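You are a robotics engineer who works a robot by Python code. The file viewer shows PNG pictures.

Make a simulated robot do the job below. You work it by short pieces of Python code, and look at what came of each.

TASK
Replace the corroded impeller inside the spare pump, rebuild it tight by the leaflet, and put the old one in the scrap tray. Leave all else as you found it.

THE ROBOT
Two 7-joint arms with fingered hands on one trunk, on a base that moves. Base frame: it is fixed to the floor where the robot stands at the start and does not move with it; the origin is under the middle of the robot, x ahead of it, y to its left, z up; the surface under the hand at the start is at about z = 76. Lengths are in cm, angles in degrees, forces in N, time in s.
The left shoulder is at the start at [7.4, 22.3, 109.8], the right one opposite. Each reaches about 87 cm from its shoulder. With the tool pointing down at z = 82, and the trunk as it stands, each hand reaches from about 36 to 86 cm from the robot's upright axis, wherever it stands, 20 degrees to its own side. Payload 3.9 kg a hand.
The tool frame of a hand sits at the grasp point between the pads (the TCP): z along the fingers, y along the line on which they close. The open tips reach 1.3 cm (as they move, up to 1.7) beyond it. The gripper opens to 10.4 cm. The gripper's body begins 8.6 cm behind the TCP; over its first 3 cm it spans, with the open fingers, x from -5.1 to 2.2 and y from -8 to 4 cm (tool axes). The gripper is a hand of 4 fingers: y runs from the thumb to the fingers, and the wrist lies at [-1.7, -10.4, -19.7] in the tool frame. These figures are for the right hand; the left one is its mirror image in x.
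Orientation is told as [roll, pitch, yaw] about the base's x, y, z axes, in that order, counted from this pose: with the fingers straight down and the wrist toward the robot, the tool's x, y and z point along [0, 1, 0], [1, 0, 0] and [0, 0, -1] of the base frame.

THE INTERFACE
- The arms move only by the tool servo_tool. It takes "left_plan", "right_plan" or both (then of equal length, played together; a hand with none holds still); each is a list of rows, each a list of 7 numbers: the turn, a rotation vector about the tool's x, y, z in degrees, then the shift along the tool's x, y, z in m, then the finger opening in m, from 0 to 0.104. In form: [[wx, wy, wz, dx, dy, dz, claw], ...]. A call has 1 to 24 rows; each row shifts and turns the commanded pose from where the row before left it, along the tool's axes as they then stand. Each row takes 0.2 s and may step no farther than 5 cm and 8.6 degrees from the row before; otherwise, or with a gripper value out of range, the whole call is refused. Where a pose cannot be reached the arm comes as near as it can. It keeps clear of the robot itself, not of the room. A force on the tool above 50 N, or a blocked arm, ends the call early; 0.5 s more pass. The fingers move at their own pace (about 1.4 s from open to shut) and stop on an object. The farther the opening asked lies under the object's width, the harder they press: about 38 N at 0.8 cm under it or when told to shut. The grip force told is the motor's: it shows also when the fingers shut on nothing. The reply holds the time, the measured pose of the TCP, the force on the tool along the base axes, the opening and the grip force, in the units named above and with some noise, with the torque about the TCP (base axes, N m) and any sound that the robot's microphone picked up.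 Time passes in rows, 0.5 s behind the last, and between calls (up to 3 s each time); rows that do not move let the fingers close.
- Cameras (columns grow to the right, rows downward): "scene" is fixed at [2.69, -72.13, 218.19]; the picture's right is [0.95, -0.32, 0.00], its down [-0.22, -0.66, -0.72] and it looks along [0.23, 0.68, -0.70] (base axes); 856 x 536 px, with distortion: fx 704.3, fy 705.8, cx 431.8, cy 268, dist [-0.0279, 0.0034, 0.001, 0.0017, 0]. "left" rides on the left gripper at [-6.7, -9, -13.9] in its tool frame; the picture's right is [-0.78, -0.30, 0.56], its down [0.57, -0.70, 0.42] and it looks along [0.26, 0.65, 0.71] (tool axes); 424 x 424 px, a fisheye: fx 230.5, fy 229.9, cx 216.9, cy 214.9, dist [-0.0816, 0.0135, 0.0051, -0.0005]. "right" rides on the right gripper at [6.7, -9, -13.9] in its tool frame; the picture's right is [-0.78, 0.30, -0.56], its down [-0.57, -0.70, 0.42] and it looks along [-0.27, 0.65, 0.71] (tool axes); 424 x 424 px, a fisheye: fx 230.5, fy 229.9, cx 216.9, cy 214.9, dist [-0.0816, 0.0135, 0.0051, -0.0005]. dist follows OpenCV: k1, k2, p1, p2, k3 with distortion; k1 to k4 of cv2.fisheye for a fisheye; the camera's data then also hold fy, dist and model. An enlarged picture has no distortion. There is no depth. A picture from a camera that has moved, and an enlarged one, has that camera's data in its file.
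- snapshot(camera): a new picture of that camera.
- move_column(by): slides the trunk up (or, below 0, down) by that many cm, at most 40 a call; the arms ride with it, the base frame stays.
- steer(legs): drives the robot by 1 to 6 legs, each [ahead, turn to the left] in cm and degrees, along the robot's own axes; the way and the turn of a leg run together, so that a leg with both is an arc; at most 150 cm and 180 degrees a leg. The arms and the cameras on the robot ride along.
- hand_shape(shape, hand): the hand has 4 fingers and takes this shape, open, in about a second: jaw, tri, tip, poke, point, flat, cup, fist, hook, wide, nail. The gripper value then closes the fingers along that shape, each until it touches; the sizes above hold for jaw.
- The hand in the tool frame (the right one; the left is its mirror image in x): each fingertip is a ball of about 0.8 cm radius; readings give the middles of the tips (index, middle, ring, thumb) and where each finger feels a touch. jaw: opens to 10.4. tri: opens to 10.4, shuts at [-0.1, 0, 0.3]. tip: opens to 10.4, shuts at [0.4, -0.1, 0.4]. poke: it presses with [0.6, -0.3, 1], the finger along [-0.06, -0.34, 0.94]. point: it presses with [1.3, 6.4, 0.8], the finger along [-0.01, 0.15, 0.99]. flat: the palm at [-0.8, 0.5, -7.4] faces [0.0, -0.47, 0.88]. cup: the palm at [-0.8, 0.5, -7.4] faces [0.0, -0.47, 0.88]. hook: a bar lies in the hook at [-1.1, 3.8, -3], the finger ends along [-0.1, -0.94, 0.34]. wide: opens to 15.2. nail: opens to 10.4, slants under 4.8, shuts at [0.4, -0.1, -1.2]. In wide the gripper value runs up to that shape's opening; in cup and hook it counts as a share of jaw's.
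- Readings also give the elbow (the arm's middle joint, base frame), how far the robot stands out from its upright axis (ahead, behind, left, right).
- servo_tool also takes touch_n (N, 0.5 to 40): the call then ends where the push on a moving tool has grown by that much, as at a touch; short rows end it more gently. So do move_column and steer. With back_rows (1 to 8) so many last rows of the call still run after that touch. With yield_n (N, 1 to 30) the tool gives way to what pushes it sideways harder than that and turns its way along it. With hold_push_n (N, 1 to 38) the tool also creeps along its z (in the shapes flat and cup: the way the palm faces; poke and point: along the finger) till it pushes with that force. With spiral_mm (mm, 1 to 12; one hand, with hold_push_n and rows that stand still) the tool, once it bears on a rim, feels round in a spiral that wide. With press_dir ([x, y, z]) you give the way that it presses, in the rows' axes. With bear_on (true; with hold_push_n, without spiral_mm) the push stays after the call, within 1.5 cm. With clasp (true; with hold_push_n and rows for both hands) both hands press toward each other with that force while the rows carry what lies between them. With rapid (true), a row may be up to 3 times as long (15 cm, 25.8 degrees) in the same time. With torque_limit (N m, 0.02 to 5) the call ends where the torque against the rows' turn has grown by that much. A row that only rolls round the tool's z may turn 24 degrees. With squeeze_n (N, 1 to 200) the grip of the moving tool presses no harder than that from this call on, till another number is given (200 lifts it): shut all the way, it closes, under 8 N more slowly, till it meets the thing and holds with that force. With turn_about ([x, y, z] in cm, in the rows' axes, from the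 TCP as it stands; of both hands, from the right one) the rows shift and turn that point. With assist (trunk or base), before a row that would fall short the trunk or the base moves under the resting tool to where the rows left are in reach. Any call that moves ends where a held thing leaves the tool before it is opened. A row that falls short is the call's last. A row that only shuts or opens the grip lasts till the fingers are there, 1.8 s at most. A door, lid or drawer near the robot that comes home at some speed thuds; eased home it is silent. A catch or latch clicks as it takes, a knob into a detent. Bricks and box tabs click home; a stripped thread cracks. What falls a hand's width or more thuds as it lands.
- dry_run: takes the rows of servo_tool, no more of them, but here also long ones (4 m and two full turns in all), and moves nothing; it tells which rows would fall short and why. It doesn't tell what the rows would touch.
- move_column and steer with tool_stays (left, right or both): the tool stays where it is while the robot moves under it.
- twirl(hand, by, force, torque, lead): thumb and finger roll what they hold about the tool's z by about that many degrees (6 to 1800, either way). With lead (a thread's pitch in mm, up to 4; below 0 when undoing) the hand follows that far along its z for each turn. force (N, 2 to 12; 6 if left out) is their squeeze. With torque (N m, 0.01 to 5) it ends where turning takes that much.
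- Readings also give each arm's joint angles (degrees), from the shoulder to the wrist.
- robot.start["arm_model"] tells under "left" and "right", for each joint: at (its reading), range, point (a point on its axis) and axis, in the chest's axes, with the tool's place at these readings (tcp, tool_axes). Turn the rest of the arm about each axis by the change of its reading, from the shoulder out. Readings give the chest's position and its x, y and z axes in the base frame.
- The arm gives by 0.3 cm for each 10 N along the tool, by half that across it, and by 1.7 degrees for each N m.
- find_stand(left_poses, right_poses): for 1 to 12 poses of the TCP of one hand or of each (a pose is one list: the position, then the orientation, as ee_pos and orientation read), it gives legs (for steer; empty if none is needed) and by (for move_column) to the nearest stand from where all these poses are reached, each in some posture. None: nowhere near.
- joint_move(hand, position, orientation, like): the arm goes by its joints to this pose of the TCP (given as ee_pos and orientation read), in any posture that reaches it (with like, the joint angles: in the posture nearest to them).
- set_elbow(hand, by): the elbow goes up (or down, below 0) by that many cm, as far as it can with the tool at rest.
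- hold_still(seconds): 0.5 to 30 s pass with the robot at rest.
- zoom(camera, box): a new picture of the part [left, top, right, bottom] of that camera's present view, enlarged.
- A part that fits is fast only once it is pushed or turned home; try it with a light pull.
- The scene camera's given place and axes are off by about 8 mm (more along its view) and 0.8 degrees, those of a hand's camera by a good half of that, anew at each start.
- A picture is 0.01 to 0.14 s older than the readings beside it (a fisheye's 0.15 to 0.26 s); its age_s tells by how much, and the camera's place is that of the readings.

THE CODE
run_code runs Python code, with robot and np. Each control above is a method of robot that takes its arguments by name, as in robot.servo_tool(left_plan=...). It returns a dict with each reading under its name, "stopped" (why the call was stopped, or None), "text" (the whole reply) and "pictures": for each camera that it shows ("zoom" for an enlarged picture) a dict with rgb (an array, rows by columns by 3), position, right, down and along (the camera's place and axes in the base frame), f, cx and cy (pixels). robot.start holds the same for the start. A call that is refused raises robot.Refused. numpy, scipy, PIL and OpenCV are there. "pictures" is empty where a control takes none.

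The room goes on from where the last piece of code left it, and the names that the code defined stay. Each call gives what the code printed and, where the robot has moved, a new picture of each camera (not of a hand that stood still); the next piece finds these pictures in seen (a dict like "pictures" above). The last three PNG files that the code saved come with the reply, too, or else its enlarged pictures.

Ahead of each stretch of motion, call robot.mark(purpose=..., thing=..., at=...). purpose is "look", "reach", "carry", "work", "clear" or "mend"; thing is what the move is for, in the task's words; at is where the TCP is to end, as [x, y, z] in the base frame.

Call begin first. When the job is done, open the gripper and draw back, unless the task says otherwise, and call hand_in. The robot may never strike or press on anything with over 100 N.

Request:
begin()

```text
The code runs in /workdir/runs/start0.
time: 0.0
left_ee_pos: [39.96, 43.12, 115.79]
left_orientation: [0.1, 0.0, 0.1]
left_wrist_force: [-0.4, 0.1, 0.7]
left_wrist_torque: [-0.03, -0.03, -0.03]
left_grip_width: 10.37
left_gripper_force: 0.1
left_shape: jaw
left_fingertips: [[-1.2, 5.88, 0.31], [1.12, 6.04, 0.35], [3.52, 6.03, 0.04], [-0.01, -6.0, 0.12]]
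left_joint angles: [10.3, 76.2, 46.6, 123.1, 88.0, -113.0, 26.5]
left_elbow: [11.78, 50.82, 105.42]
right_ee_pos: [55.4, 5.07, 116.1]
right_orientation: [0.0, 0.0, 0.1]
right_wrist_force: [-0.6, -0.5, 0.4]
right_wrist_torque: [-0.02, 0.0, 0.0]
right_grip_width: 10.35
right_gripper_force: 0.1
right_shape: jaw
right_fingertips: [[1.23, 5.93, 0.25], [-1.07, 6.01, 0.38], [-3.51, 5.92, -0.04], [0.05, -6.06, 0.1]]
right_joint angles: [109.2, 41.0, -61.8, 77.5, -102.7, 94.9, -121.3]
right_elbow: [34.52, -27.43, 125.14]
trunk travel left (down, up): [-55.0, 39.0]
robot x, y, heading: [-0.19, -0.16, 0.1]
stands out: [63.2, 23.5, 57.8, 34.5]
chest position: [0.05, -0.01, 109.65]
chest axes: [[1.0, 0.0, -0.0002], [0.0, 1.0, -0.0002], [0.0002, 0.0002, 1.0]]
at 0 s; pictures: scene, right, left
```

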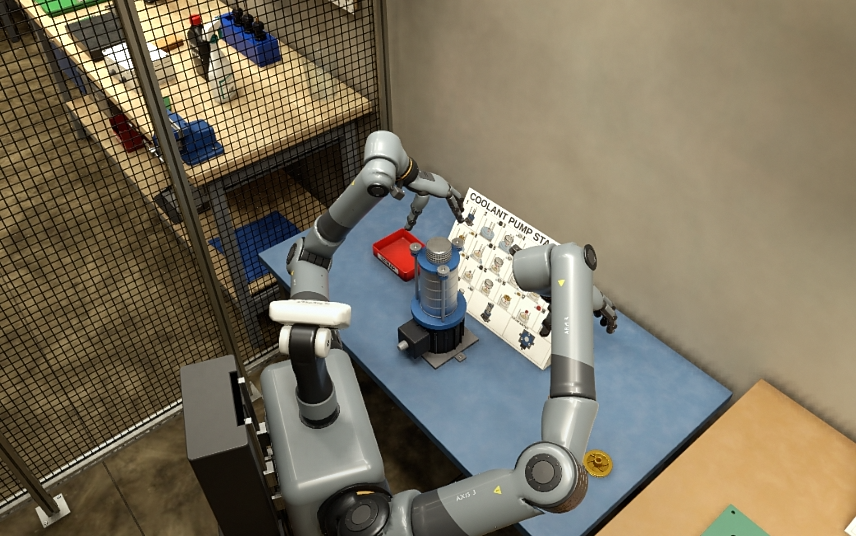

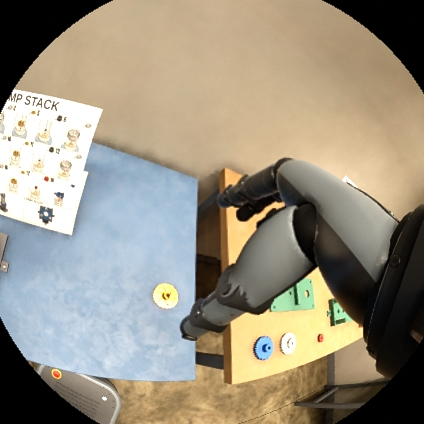

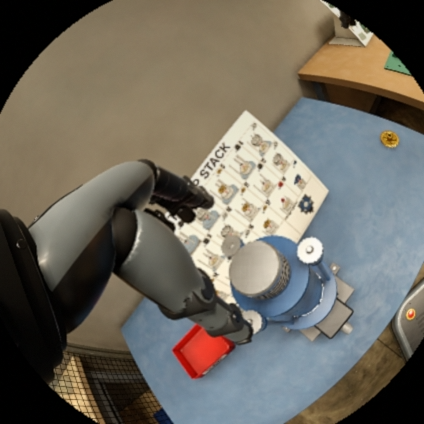

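```python
import numpy as np
from PIL import Image
def z(cam,box,name):
    r=robot.zoom(camera=cam,box=box)
    p=r['pictures']['zoom']
    Image.fromarray(p['rgb']).save(name)
    print(name,p['rgb'].shape,{k:v for k,v in p.items() if k!='rgb'})
    return p
pz1=z('scene',[430,180,600,380],'a1.png')
pz2=z('scene',[365,215,495,375],'a2.png')
pz3=z('left',[160,100,340,280],'a3.png')
print(robot.start.keys())
print(robot.start['arm_model'])
for k,v in robot.start['pictures'].items(): print(k,{a:b for a,b in v.items() if a!='rgb'})
```

```text
a1.png (537, 856, 3) {'position': array([  2.69, -72.13, 218.19]), 'right': array([ 0.9486, -0.3165,  0.    ]), 'down': array([-0.2203, -0.6602, -0.718 ]), 'along': array([ 0.2273,  0.6811, -0.696 ]), 'f': 1891.4, 'cx': 204.3, 'cy': 236.3, 'age_s': 0.048}
a2.png (537, 856, 3) {'position': array([  2.69, -72.13, 218.19]), 'right': array([ 0.9486, -0.3165,  0.    ]), 'down': array([-0.2203, -0.6602, -0.718 ]), 'along': array([ 0.2273,  0.6811, -0.696 ]), 'f': 2364.3, 'cx': 434.1, 'cy': 177.7, 'age_s': 0.048}
a3.png (424, 424, 3) {'position': array([ 30.94,  36.57, 129.82]), 'right': array([-0.2978, -0.7752, -0.5572]), 'down': array([-0.701 ,  0.5737, -0.4236]), 'along': array([ 0.6481,  0.2644, -0.7142]), 'f': 428.2, 'cx': 123.2, 'cy': 279.9, 'age_s': 0.177}
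dict_keys(['stopped', 'text', 'time', 'left_ee_pos', 'left_orientation', 'left_wrist_force', 'left_wrist_torque', 'left_grip_width', 'left_gripper_force', 'left_shape', 'left_fingertips', 'left_joint angles', 'left_elbow', 'right_ee_pos', 'right_orientation', 'right_wrist_force', 'right_wrist_torque', 'right_grip_width', 'right_gripper_force', 'right_shape', 'right_fingertips', 'right_joint angles', 'right_elbow', 'trunk travel left (down, up)', 'robot x, y, heading', 'stands out', 'chest position', 'chest axes', 'pictures', 'arm_model'])
{'left': {'at': [10.31, 76.2, 46.59, 123.06, 88.01, -112.98, 26.53], 'range': [[-66.0, 170.0], [-23.0, 147.0], [-147.0, 147.0], [2.0, 144.0], [-164.0, 164.0], [-115.0, 115.0], [-172.0, 172.0]], 'point': [[6.98, 15.34, 0.01], [7.35, 22.28, 0.04], [8.15, 30.68, -1.96], [11.7, 50.71, -4.2], [17.46, 48.87, 5.36], [29.45, 44.84, 25.73], [32.76, 44.84, 21.33]], 'axis': [[0.0, -0.9553, -0.2957], [0.9838, -0.0529, 0.1711], [-0.0922, -0.9687, 0.2304], [0.8202, -0.2051, -0.534], [-0.4229, 0.4113, -0.8075], [-0.3566, -0.8947, -0.269], [-0.6019, -0.0002, 0.7985]], 'slides': [False, False, False, False, False, False, False], 'tcp': [39.9, 43.17, 6.07], 'tool_axes': [[-0.0001, 1.0, 0.0002], [1.0, 0.0001, 0.0001], [0.0001, 0.0002, -1.0]]}, 'right': {'at': [109.21, 40.96, -61.8, 77.54, -102.69, 94.92, -121.33], 'range': [[-66.0, 170.0], [-23.0, 147.0], [-147.0, 147.0], [2.0, 144.0], [-164.0, 164.0], [-115.0, 115.0], [-172.0, 172.0]], 'point': [[6.98, -15.37, 0.01], [8.92, -21.52, 2.61], [16.42, -24.08, 6.14], [34.45, -27.29, 15.27], [40.79, -19.47, 20.41], [44.99, 3.45, 26.07], [48.3, 3.46, 21.68]], 'axis': [[0.0, -0.9554, 0.2954], [0.3292, -0.2789, -0.9021], [0.8642, -0.2961, 0.4069], [-0.47, -0.1859, 0.8629], [0.3621, 0.851, 0.3805], [-0.6821, 0.5201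, -0.5141], [0.602, 0.0002, -0.7985]], 'slides': [False, False, False, False, False, False, False], 'tcp': [55.43, 5.14, 6.42], 'tool_axes': [[0.0, 1.0, 0.0002], [1.0, 0.0, 0.0003], [0.0003, 0.0002, -1.0]]}}
scene {'position': array([  2.69, -72.13, 218.19]), 'right': array([ 0.9486, -0.3165,  0.    ]), 'down': array([-0.2203, -0.6602, -0.718 ]), 'along': array([ 0.2273,  0.6811, -0.696 ]), 'f': 704.3, 'cx': 431.8, 'cy': 268.0, 'fy': 705.8, 'dist': array([-0.0279,  0.0034,  0.001 ,  0.0017,  0.    ]), 'model': 'radial', 'age_s': 0.048}
right {'position': array([ 46.48,  11.88, 130.24]), 'right': array([ 0.2981, -0.7744,  0.5581]), 'down': array([-0.7002, -0.5747, -0.4236]), 'along': array([ 0.6488, -0.2645, -0.7135]), 'f': 230.5, 'cx': 216.9, 'cy': 214.9, 'fy': 229.9, 'dist': array([-0.0816,  0.0135,  0.0051, -0.0005]), 'model': 'fisheye', 'age_s': 0.227}
left {'position': array([ 30.94,  36.57, 129.82]), 'right': array([-0.2978, -0.7752, -0.5572]), 'down': array([-0.701 ,  0.5737, -0.4236]), 'along': array([ 0.6481,  0.2644, -0.7142]), 'f': 230.5, 'cx': 216.9, 'cy': 214.9, 'fy': 229.9, 'dist': array([-0.0816,  0.0135,  0.0051, -0.0005]), 'model': 'fisheye', 'age_s': 0.177}
at 0 s; pictures: a1.png, a2.png, a3.png
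```

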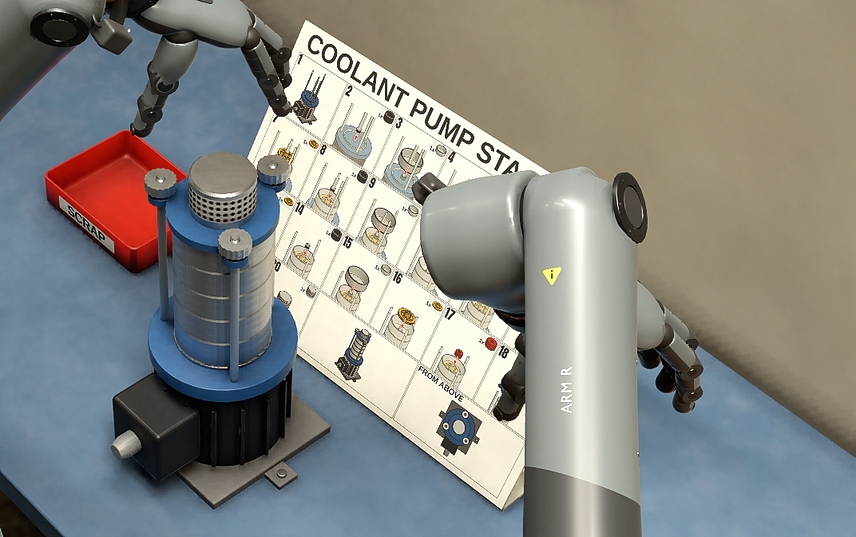

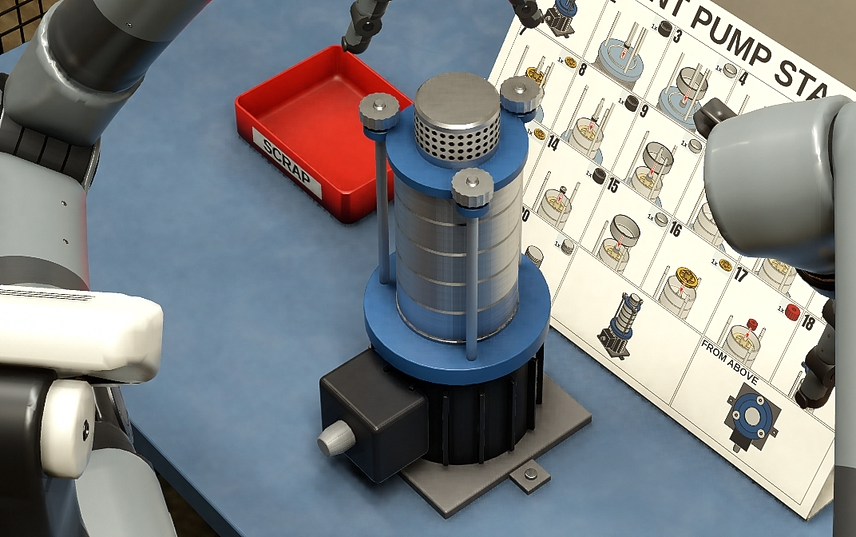

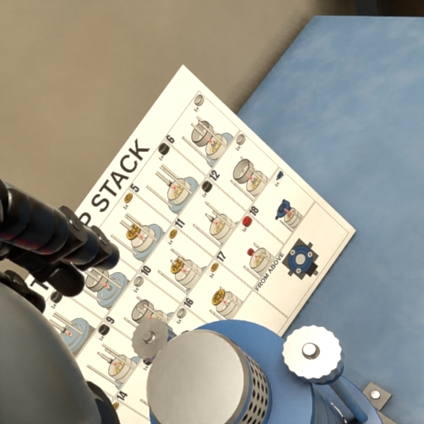

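```python
pz1=z('scene',[445,185,535,275],'a1.png')
pz2=z('scene',[450,240,540,330],'a2.png')
pz3=z('scene',[480,280,570,370],'a3.png')
```

```text
a1.png (537, 856, 3) {'position': array([  2.69, -72.13, 218.19]), 'right': array([ 0.9486, -0.3165,  0.    ]), 'down': array([-0.2203, -0.6602, -0.718 ]), 'along': array([ 0.2273,  0.6811, -0.696 ]), 'f': 4204.1, 'cx': 80.4, 'cy': 494.7, 'age_s': 0.048}
a2.png (537, 856, 3) {'position': array([  2.69, -72.13, 218.19]), 'right': array([ 0.9486, -0.3165,  0.    ]), 'down': array([-0.2203, -0.6602, -0.718 ]), 'along': array([ 0.2273,  0.6811, -0.696 ]), 'f': 4208.0, 'cx': 50.3, 'cy': 166.8, 'age_s': 0.048}
a3.png (537, 856, 3) {'position': array([  2.69, -72.13, 218.19]), 'right': array([ 0.9486, -0.3165,  0.    ]), 'down': array([-0.2203, -0.6602, -0.718 ]), 'along': array([ 0.2273,  0.6811, -0.696 ]), 'f': 4204.1, 'cx': -128.6, 'cy': -71.4, 'age_s': 0.048}
at 0 s; pictures: a1.png, a2.png, a3.png
```

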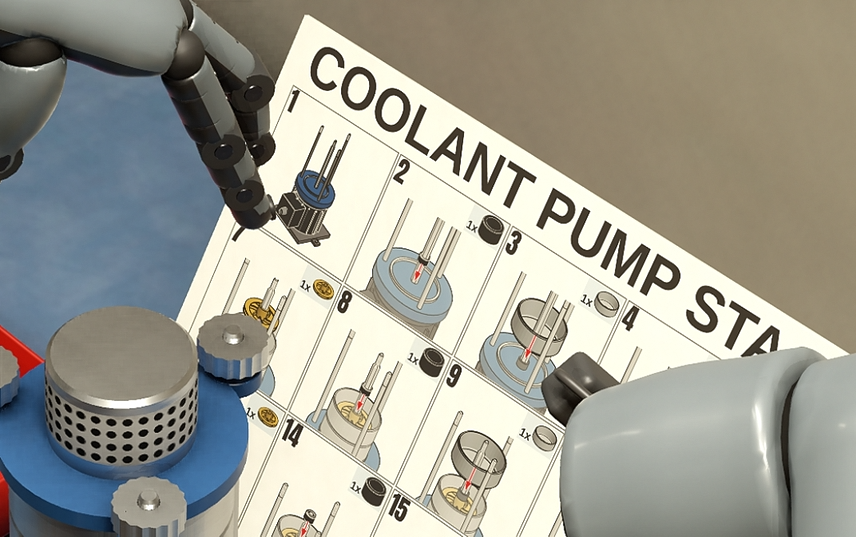

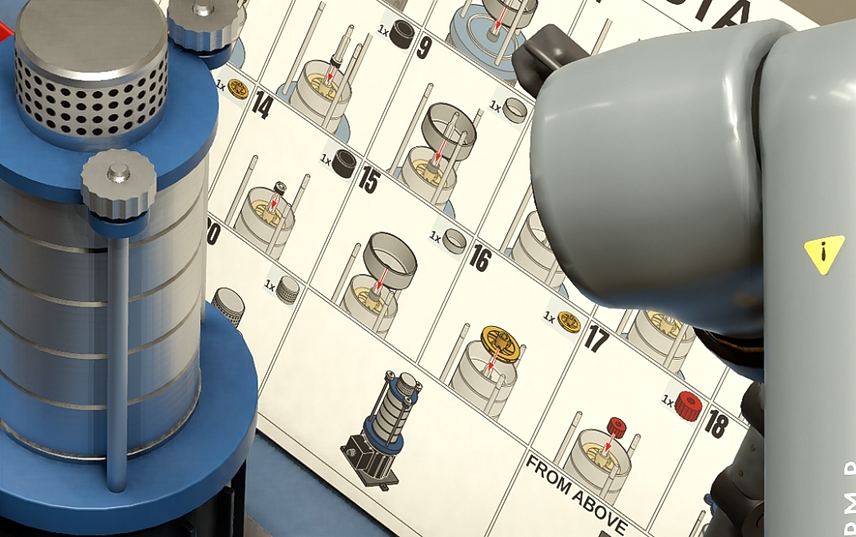

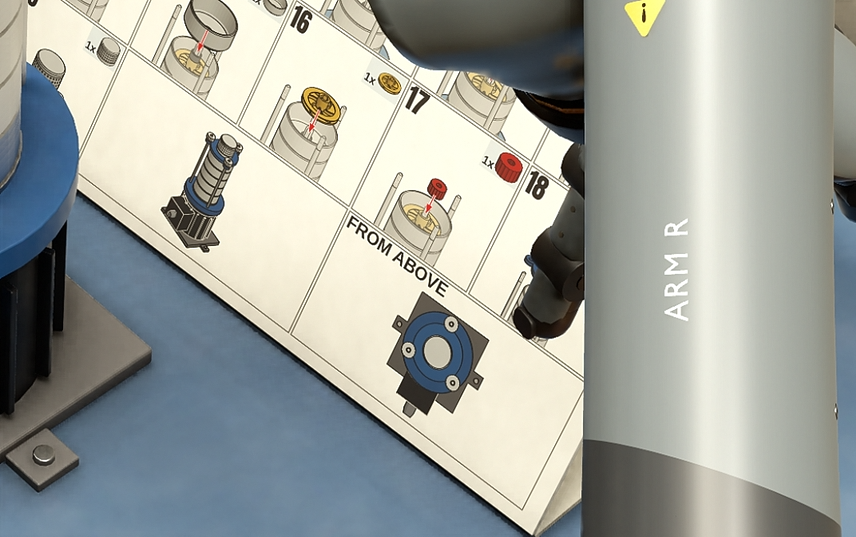

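```python
pz1=z('left',[225,120,305,200],'b1.png')
pz2=z('left',[245,160,325,240],'b2.png')
pz3=z('right',[0,95,100,235],'b3.png')
```

```text
b1.png (424, 424, 3) {'position': array([ 30.94,  36.57, 129.82]), 'right': array([-0.2978, -0.7752, -0.5572]), 'down': array([-0.701 ,  0.5737, -0.4236]), 'along': array([ 0.6481,  0.2644, -0.7142]), 'f': 1027.5, 'cx': -33.6, 'cy': 490.7, 'age_s': 0.177}
b2.png (424, 424, 3) {'position': array([ 30.94,  36.57, 129.82]), 'right': array([-0.2978, -0.7752, -0.5572]), 'down': array([-0.701 ,  0.5737, -0.4236]), 'along': array([ 0.6481,  0.2644, -0.7142]), 'f': 1036.6, 'cx': -127.6, 'cy': 289.6, 'age_s': 0.177}
b3.png (424, 424, 3) {'position': array([ 46.48,  11.88, 130.24]), 'right': array([ 0.2981, -0.7744,  0.5581]), 'down': array([-0.7002, -0.5747, -0.4236]), 'along': array([ 0.6488, -0.2645, -0.7135]), 'f': 185.0, 'cx': 396.5, 'cy': 396.5, 'age_s': 0.227}
at 0 s; pictures: b1.png, b2.png, b3.png
```

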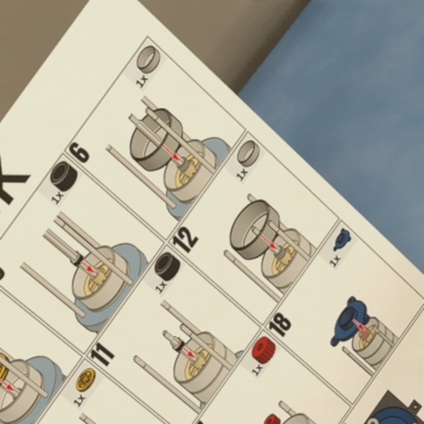

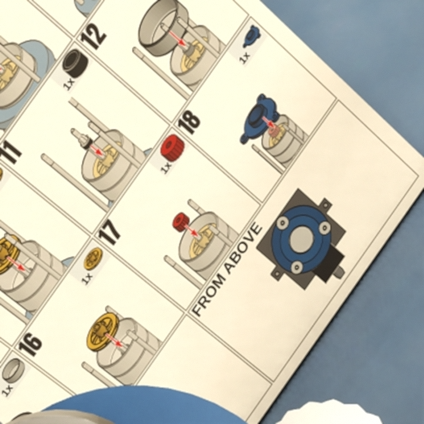

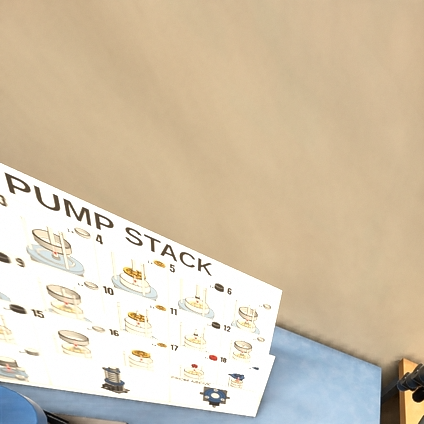

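```python
import cv2
from scipy.spatial.transform import Rotation as Rot
np.set_printoptions(precision=2,suppress=True,linewidth=160)
def ray(p,u,v):
    fx=p['f']; fy=p.get('fy',fx)
    K=np.array([[fx,0,p['cx']],[0,fy,p['cy']],[0,0,1.]])
    pt=np.array([[[u,v]]],float)
    m=p.get('model')
    if m=='fisheye': x,y=cv2.fisheye.undistortPoints(pt,K,np.array(p['dist'],float))[0,0]
    elif m=='radial': x,y=cv2.undistortPoints(pt,K,np.array(p['dist'],float))[0,0]
    else: x,y=(u-p['cx'])/fx,(v-p['cy'])/fy
    d=x*np.array(p['right'])+y*np.array(p['down'])+np.array(p['along'])
    return np.array(p['position'],float),d/np.linalg.norm(d)
def proj(p,X):
    X=np.atleast_2d(np.array(X,float))-p['position']
    c=np.stack([X@p['right'],X@p['down'],X@p['along']],1)
    fx=p['f']; fy=p.get('fy',fx)
    K=np.array([[fx,0,p['cx']],[0,fy,p['cy']],[0,0,1.]])
    m=p.get('model')
    if m=='fisheye': uv=cv2.fisheye.projectPoints(c.reshape(-1,1,3),np.zeros(3),np.zeros(3),K,np.array(p['dist'],float))[0].reshape(-1,2)
    elif m=='radial': uv=cv2.projectPoints(c.reshape(-1,1,3),np.zeros(3),np.zeros(3),K,np.array(p['dist'],float))[0].reshape(-1,2)
    else: uv=np.stack([c[:,0]/c[:,2]*fx+p['cx'],c[:,1]/c[:,2]*fy+p['cy']],1)
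    return uv
def onz(p,u,v,zz):
    o,d=ray(p,u,v); return o+d*(zz-o[2])/d[2]
def tri(*obs):
    A=np.zeros((3,3));b=np.zeros(3);rs=[]
    for p,u,v in obs:
        o,d=ray(p,u,v);M=np.eye(3)-np.outer(d,d);A+=M;b+=M@o;rs.append((o,d))
    X=np.linalg.solve(A,b)
    return X,[round(float(np.linalg.norm(np.cross(X-o,d))),2) for o,d in rs]
def z(cam,box,name=None):
    p=robot.zoom(camera=cam,box=box)['pictures']['zoom']
    if name: 
        im=Image.fromarray(p['rgb'])
        if cam!='scene': im=im.resize((848,848),Image.LANCZOS)
        im.save(name)
    return p
S0=robot.start['pictures']
s_top=z('scene',[395,225,480,300],'a1.png')
l_top=z('left',[205,215,335,345],'a2.png')
s_imp=z('scene',[565,435,635,490],'a3.png')
```

```text
at 0 s; pictures: a1.png, a2.png, a3.png
```

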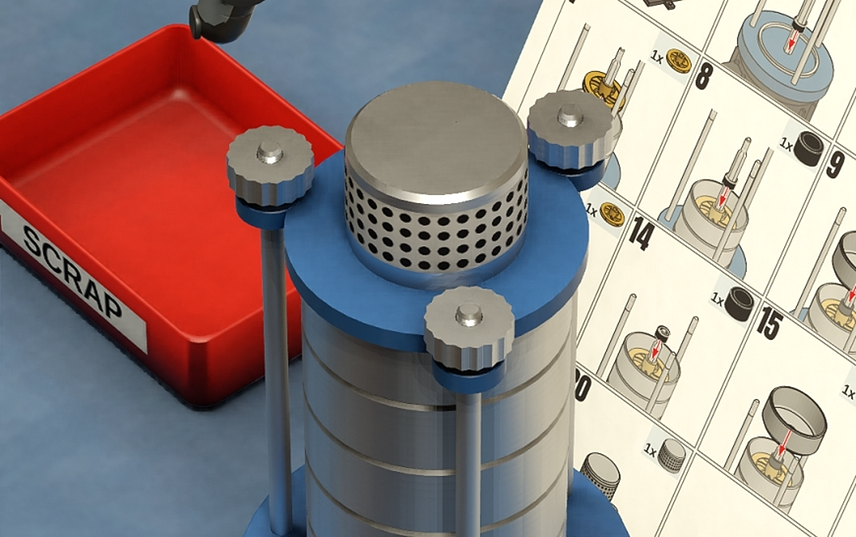

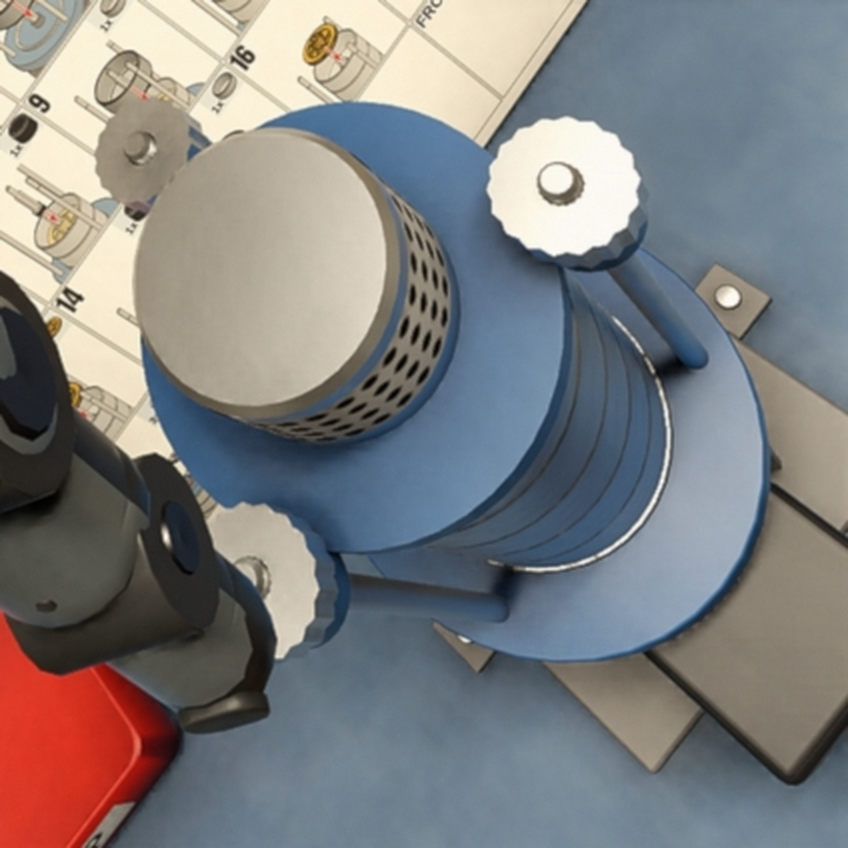

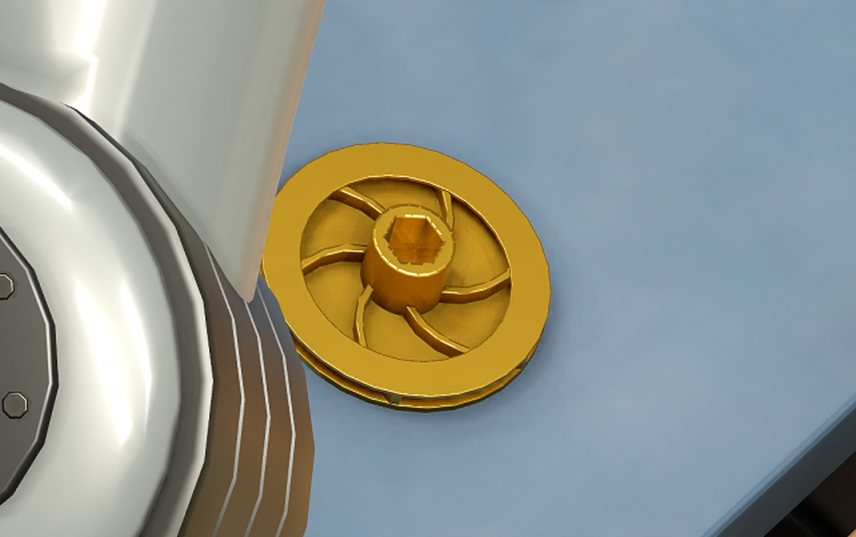

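```python
for n,a,b in [('A',(269,148),(245,576)),('B',(570,112),(139,146)),('C',(468,311),(557,181)),('str',(436,138),(261,269))]:
    print(n,tri((s_top,*a),(l_top,b[0]/2-.25,b[1]/2-.25)))
r_imp=z('right',[135,265,195,325],'a1.png')
l_imp=z('left',[360,110,420,170],'a2.png')
s_base=z('scene',[390,300,490,375],'a3.png')
print('imp',onz(s_imp,414,236,78.5))
for n,uv in dict(t1=(258,254),t2=(734,394),t3=(588,536),tray1=(373,245),tray2=(404,229),tray3=(405,274),leaf1=(543,371),leaf2=(552,356),plate=(436,369)).items():
    print(n,onz(S0['scene'],*uv,76))
```

```text
A (array([ 37.64,  47.44, 104.66]), [0.79, 0.79])
B (array([ 48.44,  46.11, 104.26]), [0.32, 0.32])
C (array([ 41.29,  37.11, 105.3 ]), [0.64, 0.64])
str (array([ 42.49,  43.65, 106.73]), [0.63, 0.63])
imp [64.23 -5.21 78.5 ]
t1 [ 2.04 89.03 76.  ]
t2 [105.5    1.45  76.  ]
t3 [ 54.64 -19.44  76.  ]
tray1 [35.51 82.   76.  ]
tray2 [46.46 86.05 76.  ]
tray3 [41.03 67.11 76.  ]
leaf1 [63.93 22.82 76.  ]
leaf2 [68.17 26.48 76.  ]
plate [38.54 31.96 76.  ]
at 0 s; pictures: a1.png, a2.png, a3.png
```

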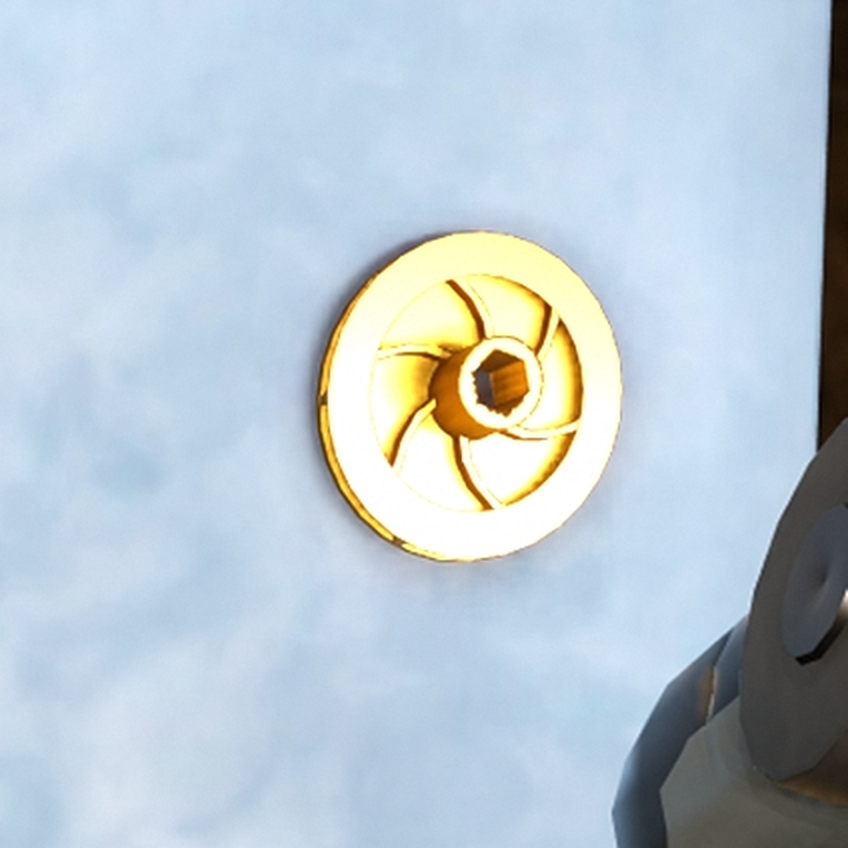

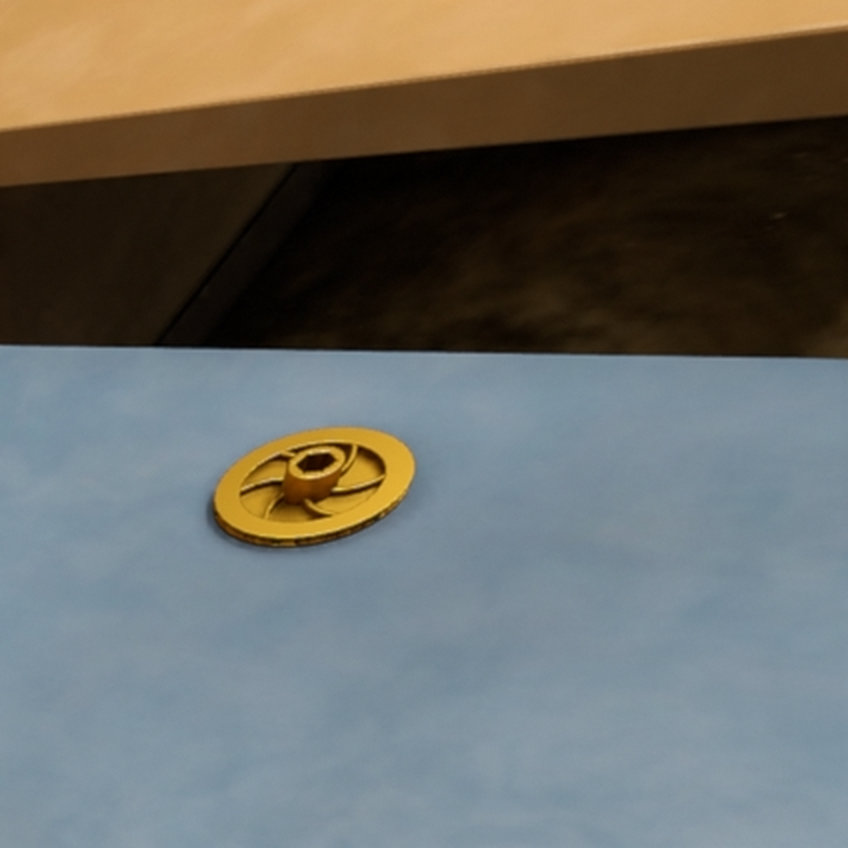

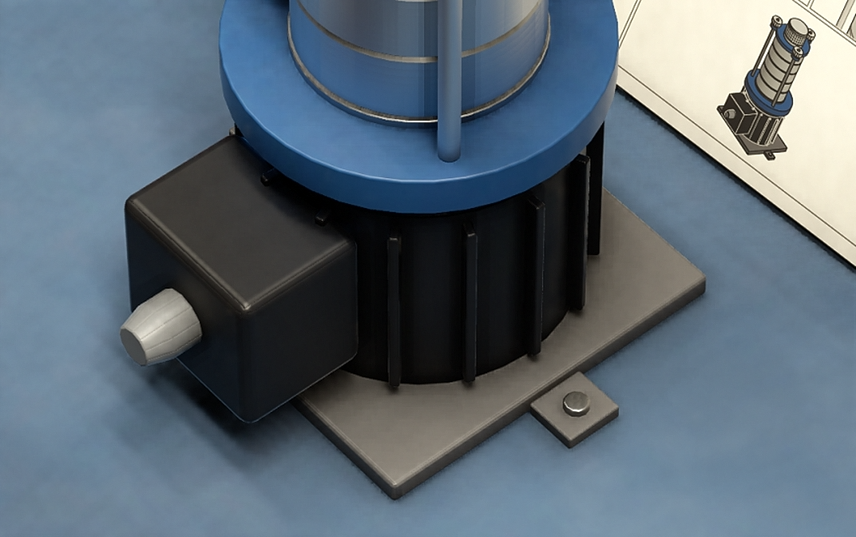

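```python
from scipy.optimize import least_squares
R0=np.array([[0,1,0],[1,0,0],[0,0,-1.]]).T
def Rof(o): return Rot.from_euler('xyz',o,degrees=True).as_matrix()@R0
def oof(R): return Rot.from_matrix(R@R0.T).as_euler('xyz',degrees=True)
AM=robot.start['arm_model']
def fk(h,q):
    m=AM[h];R=np.eye(3);t=np.zeros(3);pts=[]
    for i in range(7):
        a=np.array(m['axis'][i]);a/=np.linalg.norm(a);p=np.array(m['point'][i])
        pts.append(R@p+t)
        Ri=Rot.from_rotvec(a*np.radians(q[i]-m['at'][i])).as_matrix()
        t=t+R@(p-Ri@p);R=R@Ri
    return R@np.array(m['tcp'])+t,R@np.array(m['tool_axes']).T,np.array(pts)
def ik(h,P,R,cz,q0=None):
    m=AM[h];rg=np.array(m['range']);mid=rg.mean(1);half=(rg[:,1]-rg[:,0])/2
    q0=np.array(m['at'] if q0 is None else q0)
    def f(q):
        p,r,_=fk(h,q)
        return np.r_[(p+[0,0,cz]-P),Rot.from_matrix(r@R.T).as_rotvec()*30,0.1*((q-mid)/half)**3]
    s=least_squares(f,q0,bounds=(rg[:,0],rg[:,1]))
    return s.x,np.linalg.norm(s.fun[:6]),np.min(np.minimum(s.x-rg[:,0],rg[:,1]-s.x)),fk(h,s.x)[2][3]+[0,0,cz]
for cz in (110,120,130):
    print('chest',cz)
    for P,y in [((42.5,43.5,113),-9),((42.5,43.5,95),-9),((42.5,43.5,113),51),((37.6,47.4,104),51),((48.4,46.1,104),-69),((48.4,46.1,104),-30),((48.4,46.1,104),111),((50,20,78),-9),((52,0,78),-9),((64,-5,78),-9),((39,70,82),-9),((39,70,82),30),((28,58,78),51)]:
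        q,e,mg,el=ik('left',np.array(P,float),Rof([0,0,y]),cz)
        print(P,y,q.round(0),round(e,2),round(mg),el.round(0))
```

```text
chest 110
(42.5, 43.5, 113) -9 [-23.  87.  61. 119. 100. -89.  15.] 0.0 25 [  5.  51. 111.]
(42.5, 43.5, 95) -9 [-27.  66.  41. 133.  77. -76.  11.] 0.0 11 [ -0.  49. 101.]
(42.5, 43.5, 113) 51 [ -28.   99.   59.  127.   80. -106.   79.] 0.0 9 [  7.  51. 117.]
(37.6, 47.4, 104) 51 [ -39.   78.   59.  139.   66. -101.   74.] 0.0 5 [ -0.  51. 109.]
(48.4, 46.1, 104) -69 [ 23.  95.  -1.  87. 129. -93. -58.] 0.0 22 [ 13.  51. 114.]
(48.4, 46.1, 104) -30 [-11.  88.  35. 106. 106. -78. -15.] 0.0 37 [  7.  51. 111.]
(48.4, 46.1, 104) 111 [ 114.   95. -107.  112.   88. -114.  140.] 0.0 1 [ 17.  47. 124.]
(50, 20, 78) -9 [  9.  57. -33. 130.  25. -69.  48.] 0.0 14 [13. 46. 94.]
(52, 0, 78) -9 [ 54.  44. -76. 118.  25. -76.  82.] 0.0 26 [31. 36. 99.]
(64, -5, 78) -9 [ 64.  28. -75.  86.  34. -66.  72.] 0.0 49 [ 35.  28. 101.]
(39, 70, 82) -9 [-17.  64.  35.  79.  86. -72. -41.] 0.0 43 [ 3. 49. 99.]
(39, 70, 82) 30 [-18.  51.  36.  96.  49. -69.   8.] 0.0 46 [ 2. 46. 94.]
(28, 58, 78) 51 [-27.  14.  38. 130.  15. -80.  23.] 0.0 14 [-5. 30. 85.]
chest 120
(42.5, 43.5, 113) -9 [-26.  75.  52. 129.  88. -82.  13.] 0.0 15 [  2.  51. 116.]
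(42.5, 43.5, 95) -9 [-26.  53.  26. 131.  61. -71.   5.] 0.0 13 [ -1.  46. 105.]
(42.5, 43.5, 113) 51 [-32.  90.  48. 136.  67. -98.  84.] 0.0 8 [  4.  51. 123.]
(37.6, 47.4, 104) 51 [-37.  67.  38. 143.  45. -94.  74.] 0.0 1 [ -3.  49. 113.]
(48.4, 46.1, 104) -69 [  9.  88.   4.  92. 122. -85. -62.] 0.0 30 [ 12.  51. 120.]
(48.4, 46.1, 104) -30 [-14.  79.  28. 111.  96. -71. -18.] 0.0 33 [  6.  51. 116.]
(48.4, 46.1, 104) 111 [  95.   95. -101.  115.   82. -105.  146.] 0.0 10 [ 18.  48. 131.]
(50, 20, 78) -9 [ 10.  57. -47. 118.  14. -54.  55.] 0.0 26 [ 13.  45. 103.]
(52, 0, 78) -9 [ 30.  30. -65. 103.   6. -71.  68.] 0.0 41 [24. 33. 98.]
(64, -5, 78) -9 [ 52.  18. -72.  72.  22. -58.  69.] 0.0 41 [ 32.  25. 104.]
(39, 70, 82) -9 [-10.  57.  27.  70.  82. -66. -49.] 0.0 49 [  5.  47. 105.]
(39, 70, 82) 30 [-11.  39.  34.  87.  40. -62.  -1.] 0.0 53 [ 4. 42. 99.]
(28, 58, 78) 51 [-30.  11.  30. 118.  10. -63.  25.] 0.0 26 [-6. 28. 95.]
chest 130
(42.5, 43.5, 113) -9 [-27.  63.  38. 133.  73. -75.  10.] 0.0 11 [ -0.  49. 120.]
(42.5, 43.5, 95) -9 [-24.  39.  16. 124.  48. -66.  -5.] 0.0 20 [ -2.  41. 109.]
(42.5, 43.5, 113) 51 [-32.  84.  28. 140.  50. -90.  89.] 0.0 4 [  3.  51. 129.]
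(37.6, 47.4, 104) 51 [  -8.   10.   22.  135.   -6. -100.   29.] 0.0 9 [  6.  29. 102.]
(48.4, 46.1, 104) -69 [  6.  80.  -2.  92. 114. -79. -67.] 0.0 36 [ 11.  51. 125.]
(48.4, 46.1, 104) -30 [-15.  71.  17. 110.  87. -63. -22.] 0.0 34 [  5.  50. 121.]
(48.4, 46.1, 104) 111 [ 76.  90. -94. 113.  74. -97. 152.] 0.0 18 [ 20.  48. 136.]
(50, 20, 78) -9 [  7.  47. -50. 100.   4. -43.  56.] 0.0 44 [ 13.  42. 109.]
(52, 0, 78) -9 [ 24.  22. -65.  85.  -4. -57.  68.] 0.0 45 [ 21.  30. 105.]
(64, -5, 78) -9 [ 49.   7. -78.  48.  17. -42.  72.] 0.0 30 [ 30.  20. 111.]
(39, 70, 82) -9 [  2.  50.  24.  50.  77. -61. -65.] 0.0 48 [ 11.  45. 112.]
(39, 70, 82) 30 [ -4.  32.  34.  72.  35. -51. -11.] 0.0 55 [  7.  39. 106.]
(28, 58, 78) 51 [-30.  13.  22. 101.   5. -46.  32.] 0.0 36 [ -6.  29. 105.]
at 0 s; pictures: none, as the robot has not moved
```

```python
from scipy.spatial.transform import Slerp
ST={'r':robot.start}
LOG=[]
def upd(r):
    ST['r']=r; return r
def pose(h='left'):
    r=ST['r']; return np.array(r[h+'_ee_pos'],float),Rof(r[h+'_orientation'])
def show(r=None,h='left'):
    r=r or ST['r']
    print('t',r['time'],'pos',r[h+'_ee_pos'],'ori',r[h+'_orientation'],'F',r[h+'_wrist_force'],'T',r[h+'_wrist_torque'],'w',r[h+'_grip_width'],'gf',r[h+'_gripper_force'],'stop',r['stopped'])
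    known=('time','left_','right_','trunk','robot x','stands','chest','at ')
    for l in r['text'].split('\n'):
        if l and (not l.startswith(known) or 'touch' in l): print('   >',l)
def path(p0,Rs,w0,wps,v=3.0,wmax=7.0,blend=3.0,ease=True,n=None):
    # wps: (pos, yaw|[r,p,y]|R|None, opening cm|None); v cm per row
    P=[np.array(p0,float)];RR=[Rs];W=[w0]
    for p,o,w in wps:
        P.append(np.array(p,float))
        if o is None: RR.append(RR[-1])
        elif np.ndim(o)==0: RR.append(Rof([0,0,o]))
        elif np.ndim(o)==1: RR.append(Rof(o))
        else: RR.append(o)
        W.append(W[-1] if w is None else w)
    P=np.array(P);m=len(P)-1
    L=np.array([max(np.linalg.norm(P[i+1]-P[i]),np.degrees(Rot.from_matrix(RR[i].T@RR[i+1]).magnitude())*v/wmax,1e-3) for i in range(m)])
    S=np.r_[0,np.cumsum(L)]
    sl=Slerp(S,Rot.from_matrix(np.array(RR)))
    lin=lambda s:np.array([np.interp(s,S,P[:,k]) for k in range(3)])
    def at(s):
        for i in range(1,m):
            b=min(blend,L[i-1]/2,L[i]/2)
            if abs(s-S[i])<b:
                u=(s-S[i]+b)/(2*b); return (1-u)**2*lin(S[i]-b)+2*u*(1-u)*P[i]+u*u*lin(S[i]+b)
        return lin(s)
    if n is None:
        n=max(1,int(np.ceil(S[-1]/v+(2 if ease else 0)-1e-6)))
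    wt=np.ones(n)
    if ease and n>=5: wt[0]=wt[-1]=.3; wt[1]=wt[-2]=.7
    elif ease and n>=3: wt[0]=wt[-1]=.5
    ss=np.minimum(np.cumsum(wt)/wt.sum()*S[-1],S[-1])
    rows=[];pp=P[0];Rp=Rs
    for s in ss:
        p=at(s);R=sl(s).as_matrix()
        rows.append(list(np.degrees(Rot.from_matrix(Rp.T@R).as_rotvec()))+list(Rp.T@(p-pp)/100)+[float(np.interp(s,S,W))/100])
        pp,Rp=p,R
    return [[float(x) for x in r] for r in rows]
OPEN={'left':10.4,'right':10.4}
def go(wps,h='left',v=3.0,wmax=7.0,blend=3.0,ease=True,dry=False,still=0,quiet=False,**kw):
    p,R=pose(h); rows=path(p,R,OPEN[h],wps,v,wmax,blend,ease)
    rows+= [[0]*6+[rows[-1][6]]]*still
    if dry:
        r=robot.dry_run(**{h+'_plan':rows[:24]}); print(len(rows),r['text']); return r
    for i in range(0,len(rows),24):
        r=upd(robot.servo_tool(**{h+'_plan':rows[i:i+24]},**kw))
        if r['stopped']: break
    OPEN[h]=rows[-1][6]*100
    if not quiet or r['stopped']: show(r,h)
    return r
robot.mark(purpose='reach',thing='thumb nut of the pump cover',at=[41.3,37.1,104])
r=upd(robot.hand_shape(shape='tip',hand='left'));print(r['text'])
go([((38,-36,102),-10,None)],h='right',dry=True)
```

```text
time: 0.9
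left_ee_pos: [39.95, 43.12, 115.79]
left_orientation: [0.1, 0.0, 0.1]
left_wrist_force: [-0.1, 0.9, 0.1]
left_wrist_torque: [-0.04, -0.02, -0.03]
left_grip_width: 9.83
left_gripper_force: 0.0
left_shape: tip
left_fingertips: [[-1.14, 5.8, 0.35], [1.08, -0.3, -4.19], [2.97, -0.71, -4.89], [-0.01, -6.0, 0.12]]
left_joint angles: [10.3, 76.2, 46.6, 123.1, 88.0, -113.0, 26.5]
left_elbow: [11.78, 50.82, 105.42]
right_ee_pos: [55.4, 5.06, 116.1]
right_orientation: [0.0, 0.0, 0.1]
right_wrist_force: [0.1, -0.4, -1.1]
right_wrist_torque: [0.0, 0.02, 0.0]
right_grip_width: 10.35
right_gripper_force: 0.1
right_shape: jaw
right_fingertips: [[1.23, 5.93, 0.25], [-1.07, 6.01, 0.38], [-3.51, 5.92, -0.04], [0.05, -6.06, 0.1]]
right_joint angles: [109.2, 41.0, -61.8, 77.5, -102.7, 94.9, -121.3]
right_elbow: [34.52, -27.43, 125.14]
trunk travel left (down, up): [-55.0, 39.0]
robot x, y, heading: [-0.19, -0.16, 0.1]
stands out: [63.2, 23.5, 57.8, 34.5]
chest position: [0.04, -0.01, 109.65]
chest axes: [[1.0, 0.0, -0.0001], [0.0, 1.0, -0.0002], [0.0001, 0.0002, 1.0]]
18 every row is in reach
right fingertips at the last pose, as now bent (base frame): [[44.0, -35.7, 101.7], [43.7, -38.0, 101.6], [43.2, -40.4, 102.0], [32.1, -34.8, 101.9]]
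at 1 s; pictures: scene, left
```

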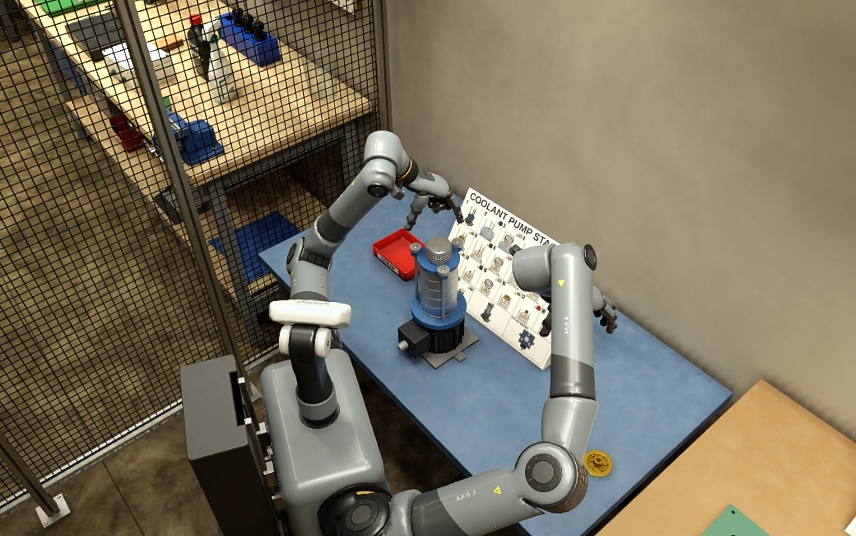

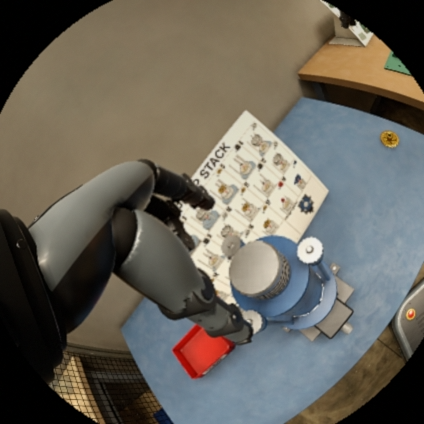

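```python
l0=l_top
pL,RL=pose('left');pR,RR_=pose('right')
rr=path(pR,RR_,10.4,[((38,-36,102),-10,None)],v=3.5)
rl=path(pL,RL,10.4,[((41.3,37.3,110.5),-9,5.5)],n=len(rr))
robot.mark(purpose='reach',thing='front thumb nut',at=[41.3,37.3,110.5])
r=upd(robot.servo_tool(left_plan=rl,right_plan=rr));OPEN['left']=5.5
show();show(h='right');print(r['left_fingertips'],r['left_joint angles'],r['right_elbow'])
```

```text
t 4.6 pos [41.32, 37.39, 110.58] ori [0.0, 0.3, -9.1] F [-0.3, -0.3, 0.3] T [-0.02, 0.03, 0.04] w 5.25 gf 0.0 stop None
   > left joints allow a turn about the tool's z of: [100.0, -150.0]
   > right joints allow a turn about the tool's z of: [70.0, -10.0]
t 4.6 pos [38.14, -35.94, 102.01] ori [0.1, -0.2, -9.9] F [-0.7, 0.1, -0.4] T [-0.01, 0.03, 0.01] w 10.35 gf 0.0 stop None
   > left joints allow a turn about the tool's z of: [100.0, -150.0]
   > right joints allow a turn about the tool's z of: [70.0, -10.0]
[[-0.98, 3.41, 0.43], [1.09, -0.42, -4.6], [3.02, -0.68, -5.39], [0.02, -3.59, 0.27]] [-2.7, 77.3, 46.9, 132.1, 92.3, -98.6, 26.1] [-5.61, -44.59, 122.43]
at 5 s; pictures: scene, right, left
```

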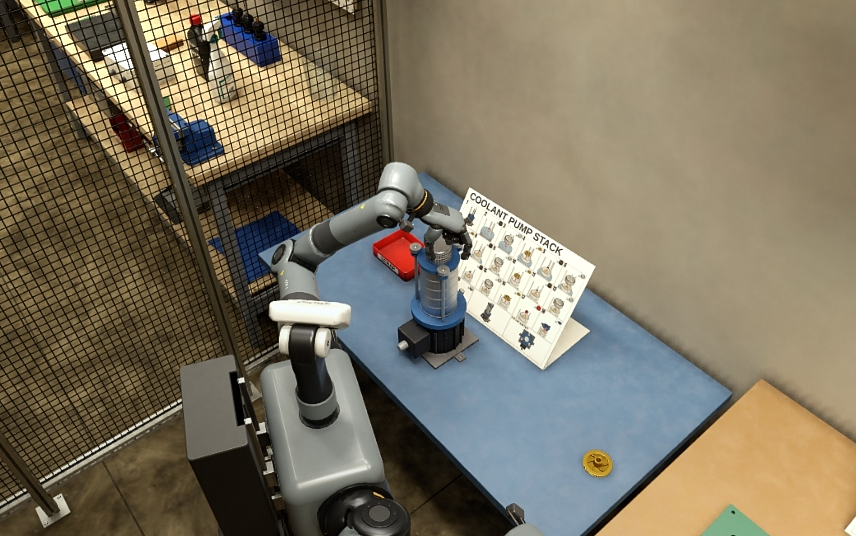

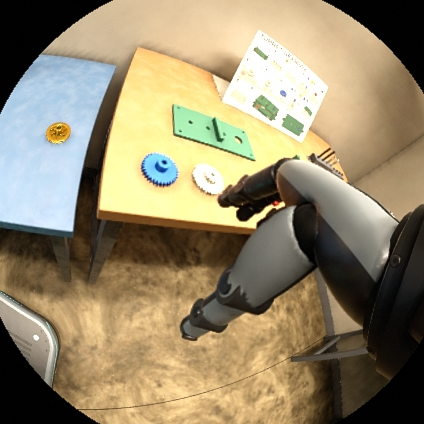

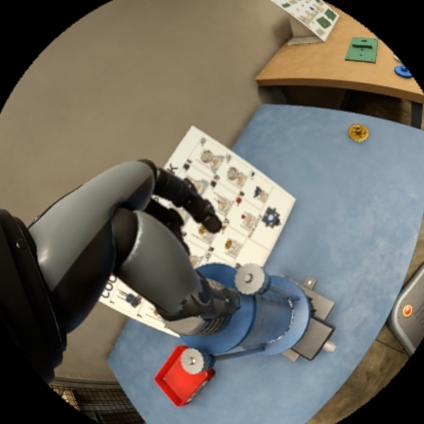

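```python
l1=z('left',[165,245,305,385],'a1.png'); l1['pose']=pose()
s1=z('scene',[400,215,490,290],'a2.png')
s_leaf=z('scene',[505,235,605,325],'a3.png')
print({k:v for k,v in l1.items() if k!='rgb'})
```

```text
{'position': array([ 31.42,  32.12, 124.37]), 'right': array([-0.42, -0.72, -0.56]), 'down': array([-0.6 ,  0.68, -0.42]), 'along': array([ 0.68,  0.16, -0.72]), 'f': 450.6, 'cx': 156.0, 'cy': -59.6, 'age_s': 0.163, 'pose': (array([ 41.32,  37.39, 110.58]), array([[ 0.16,  0.99, -0.01],
       [ 0.99, -0.16,  0.  ],
       [ 0.  , -0.01, -1.  ]]))}
at 5 s; pictures: a1.png, a2.png, a3.png
```

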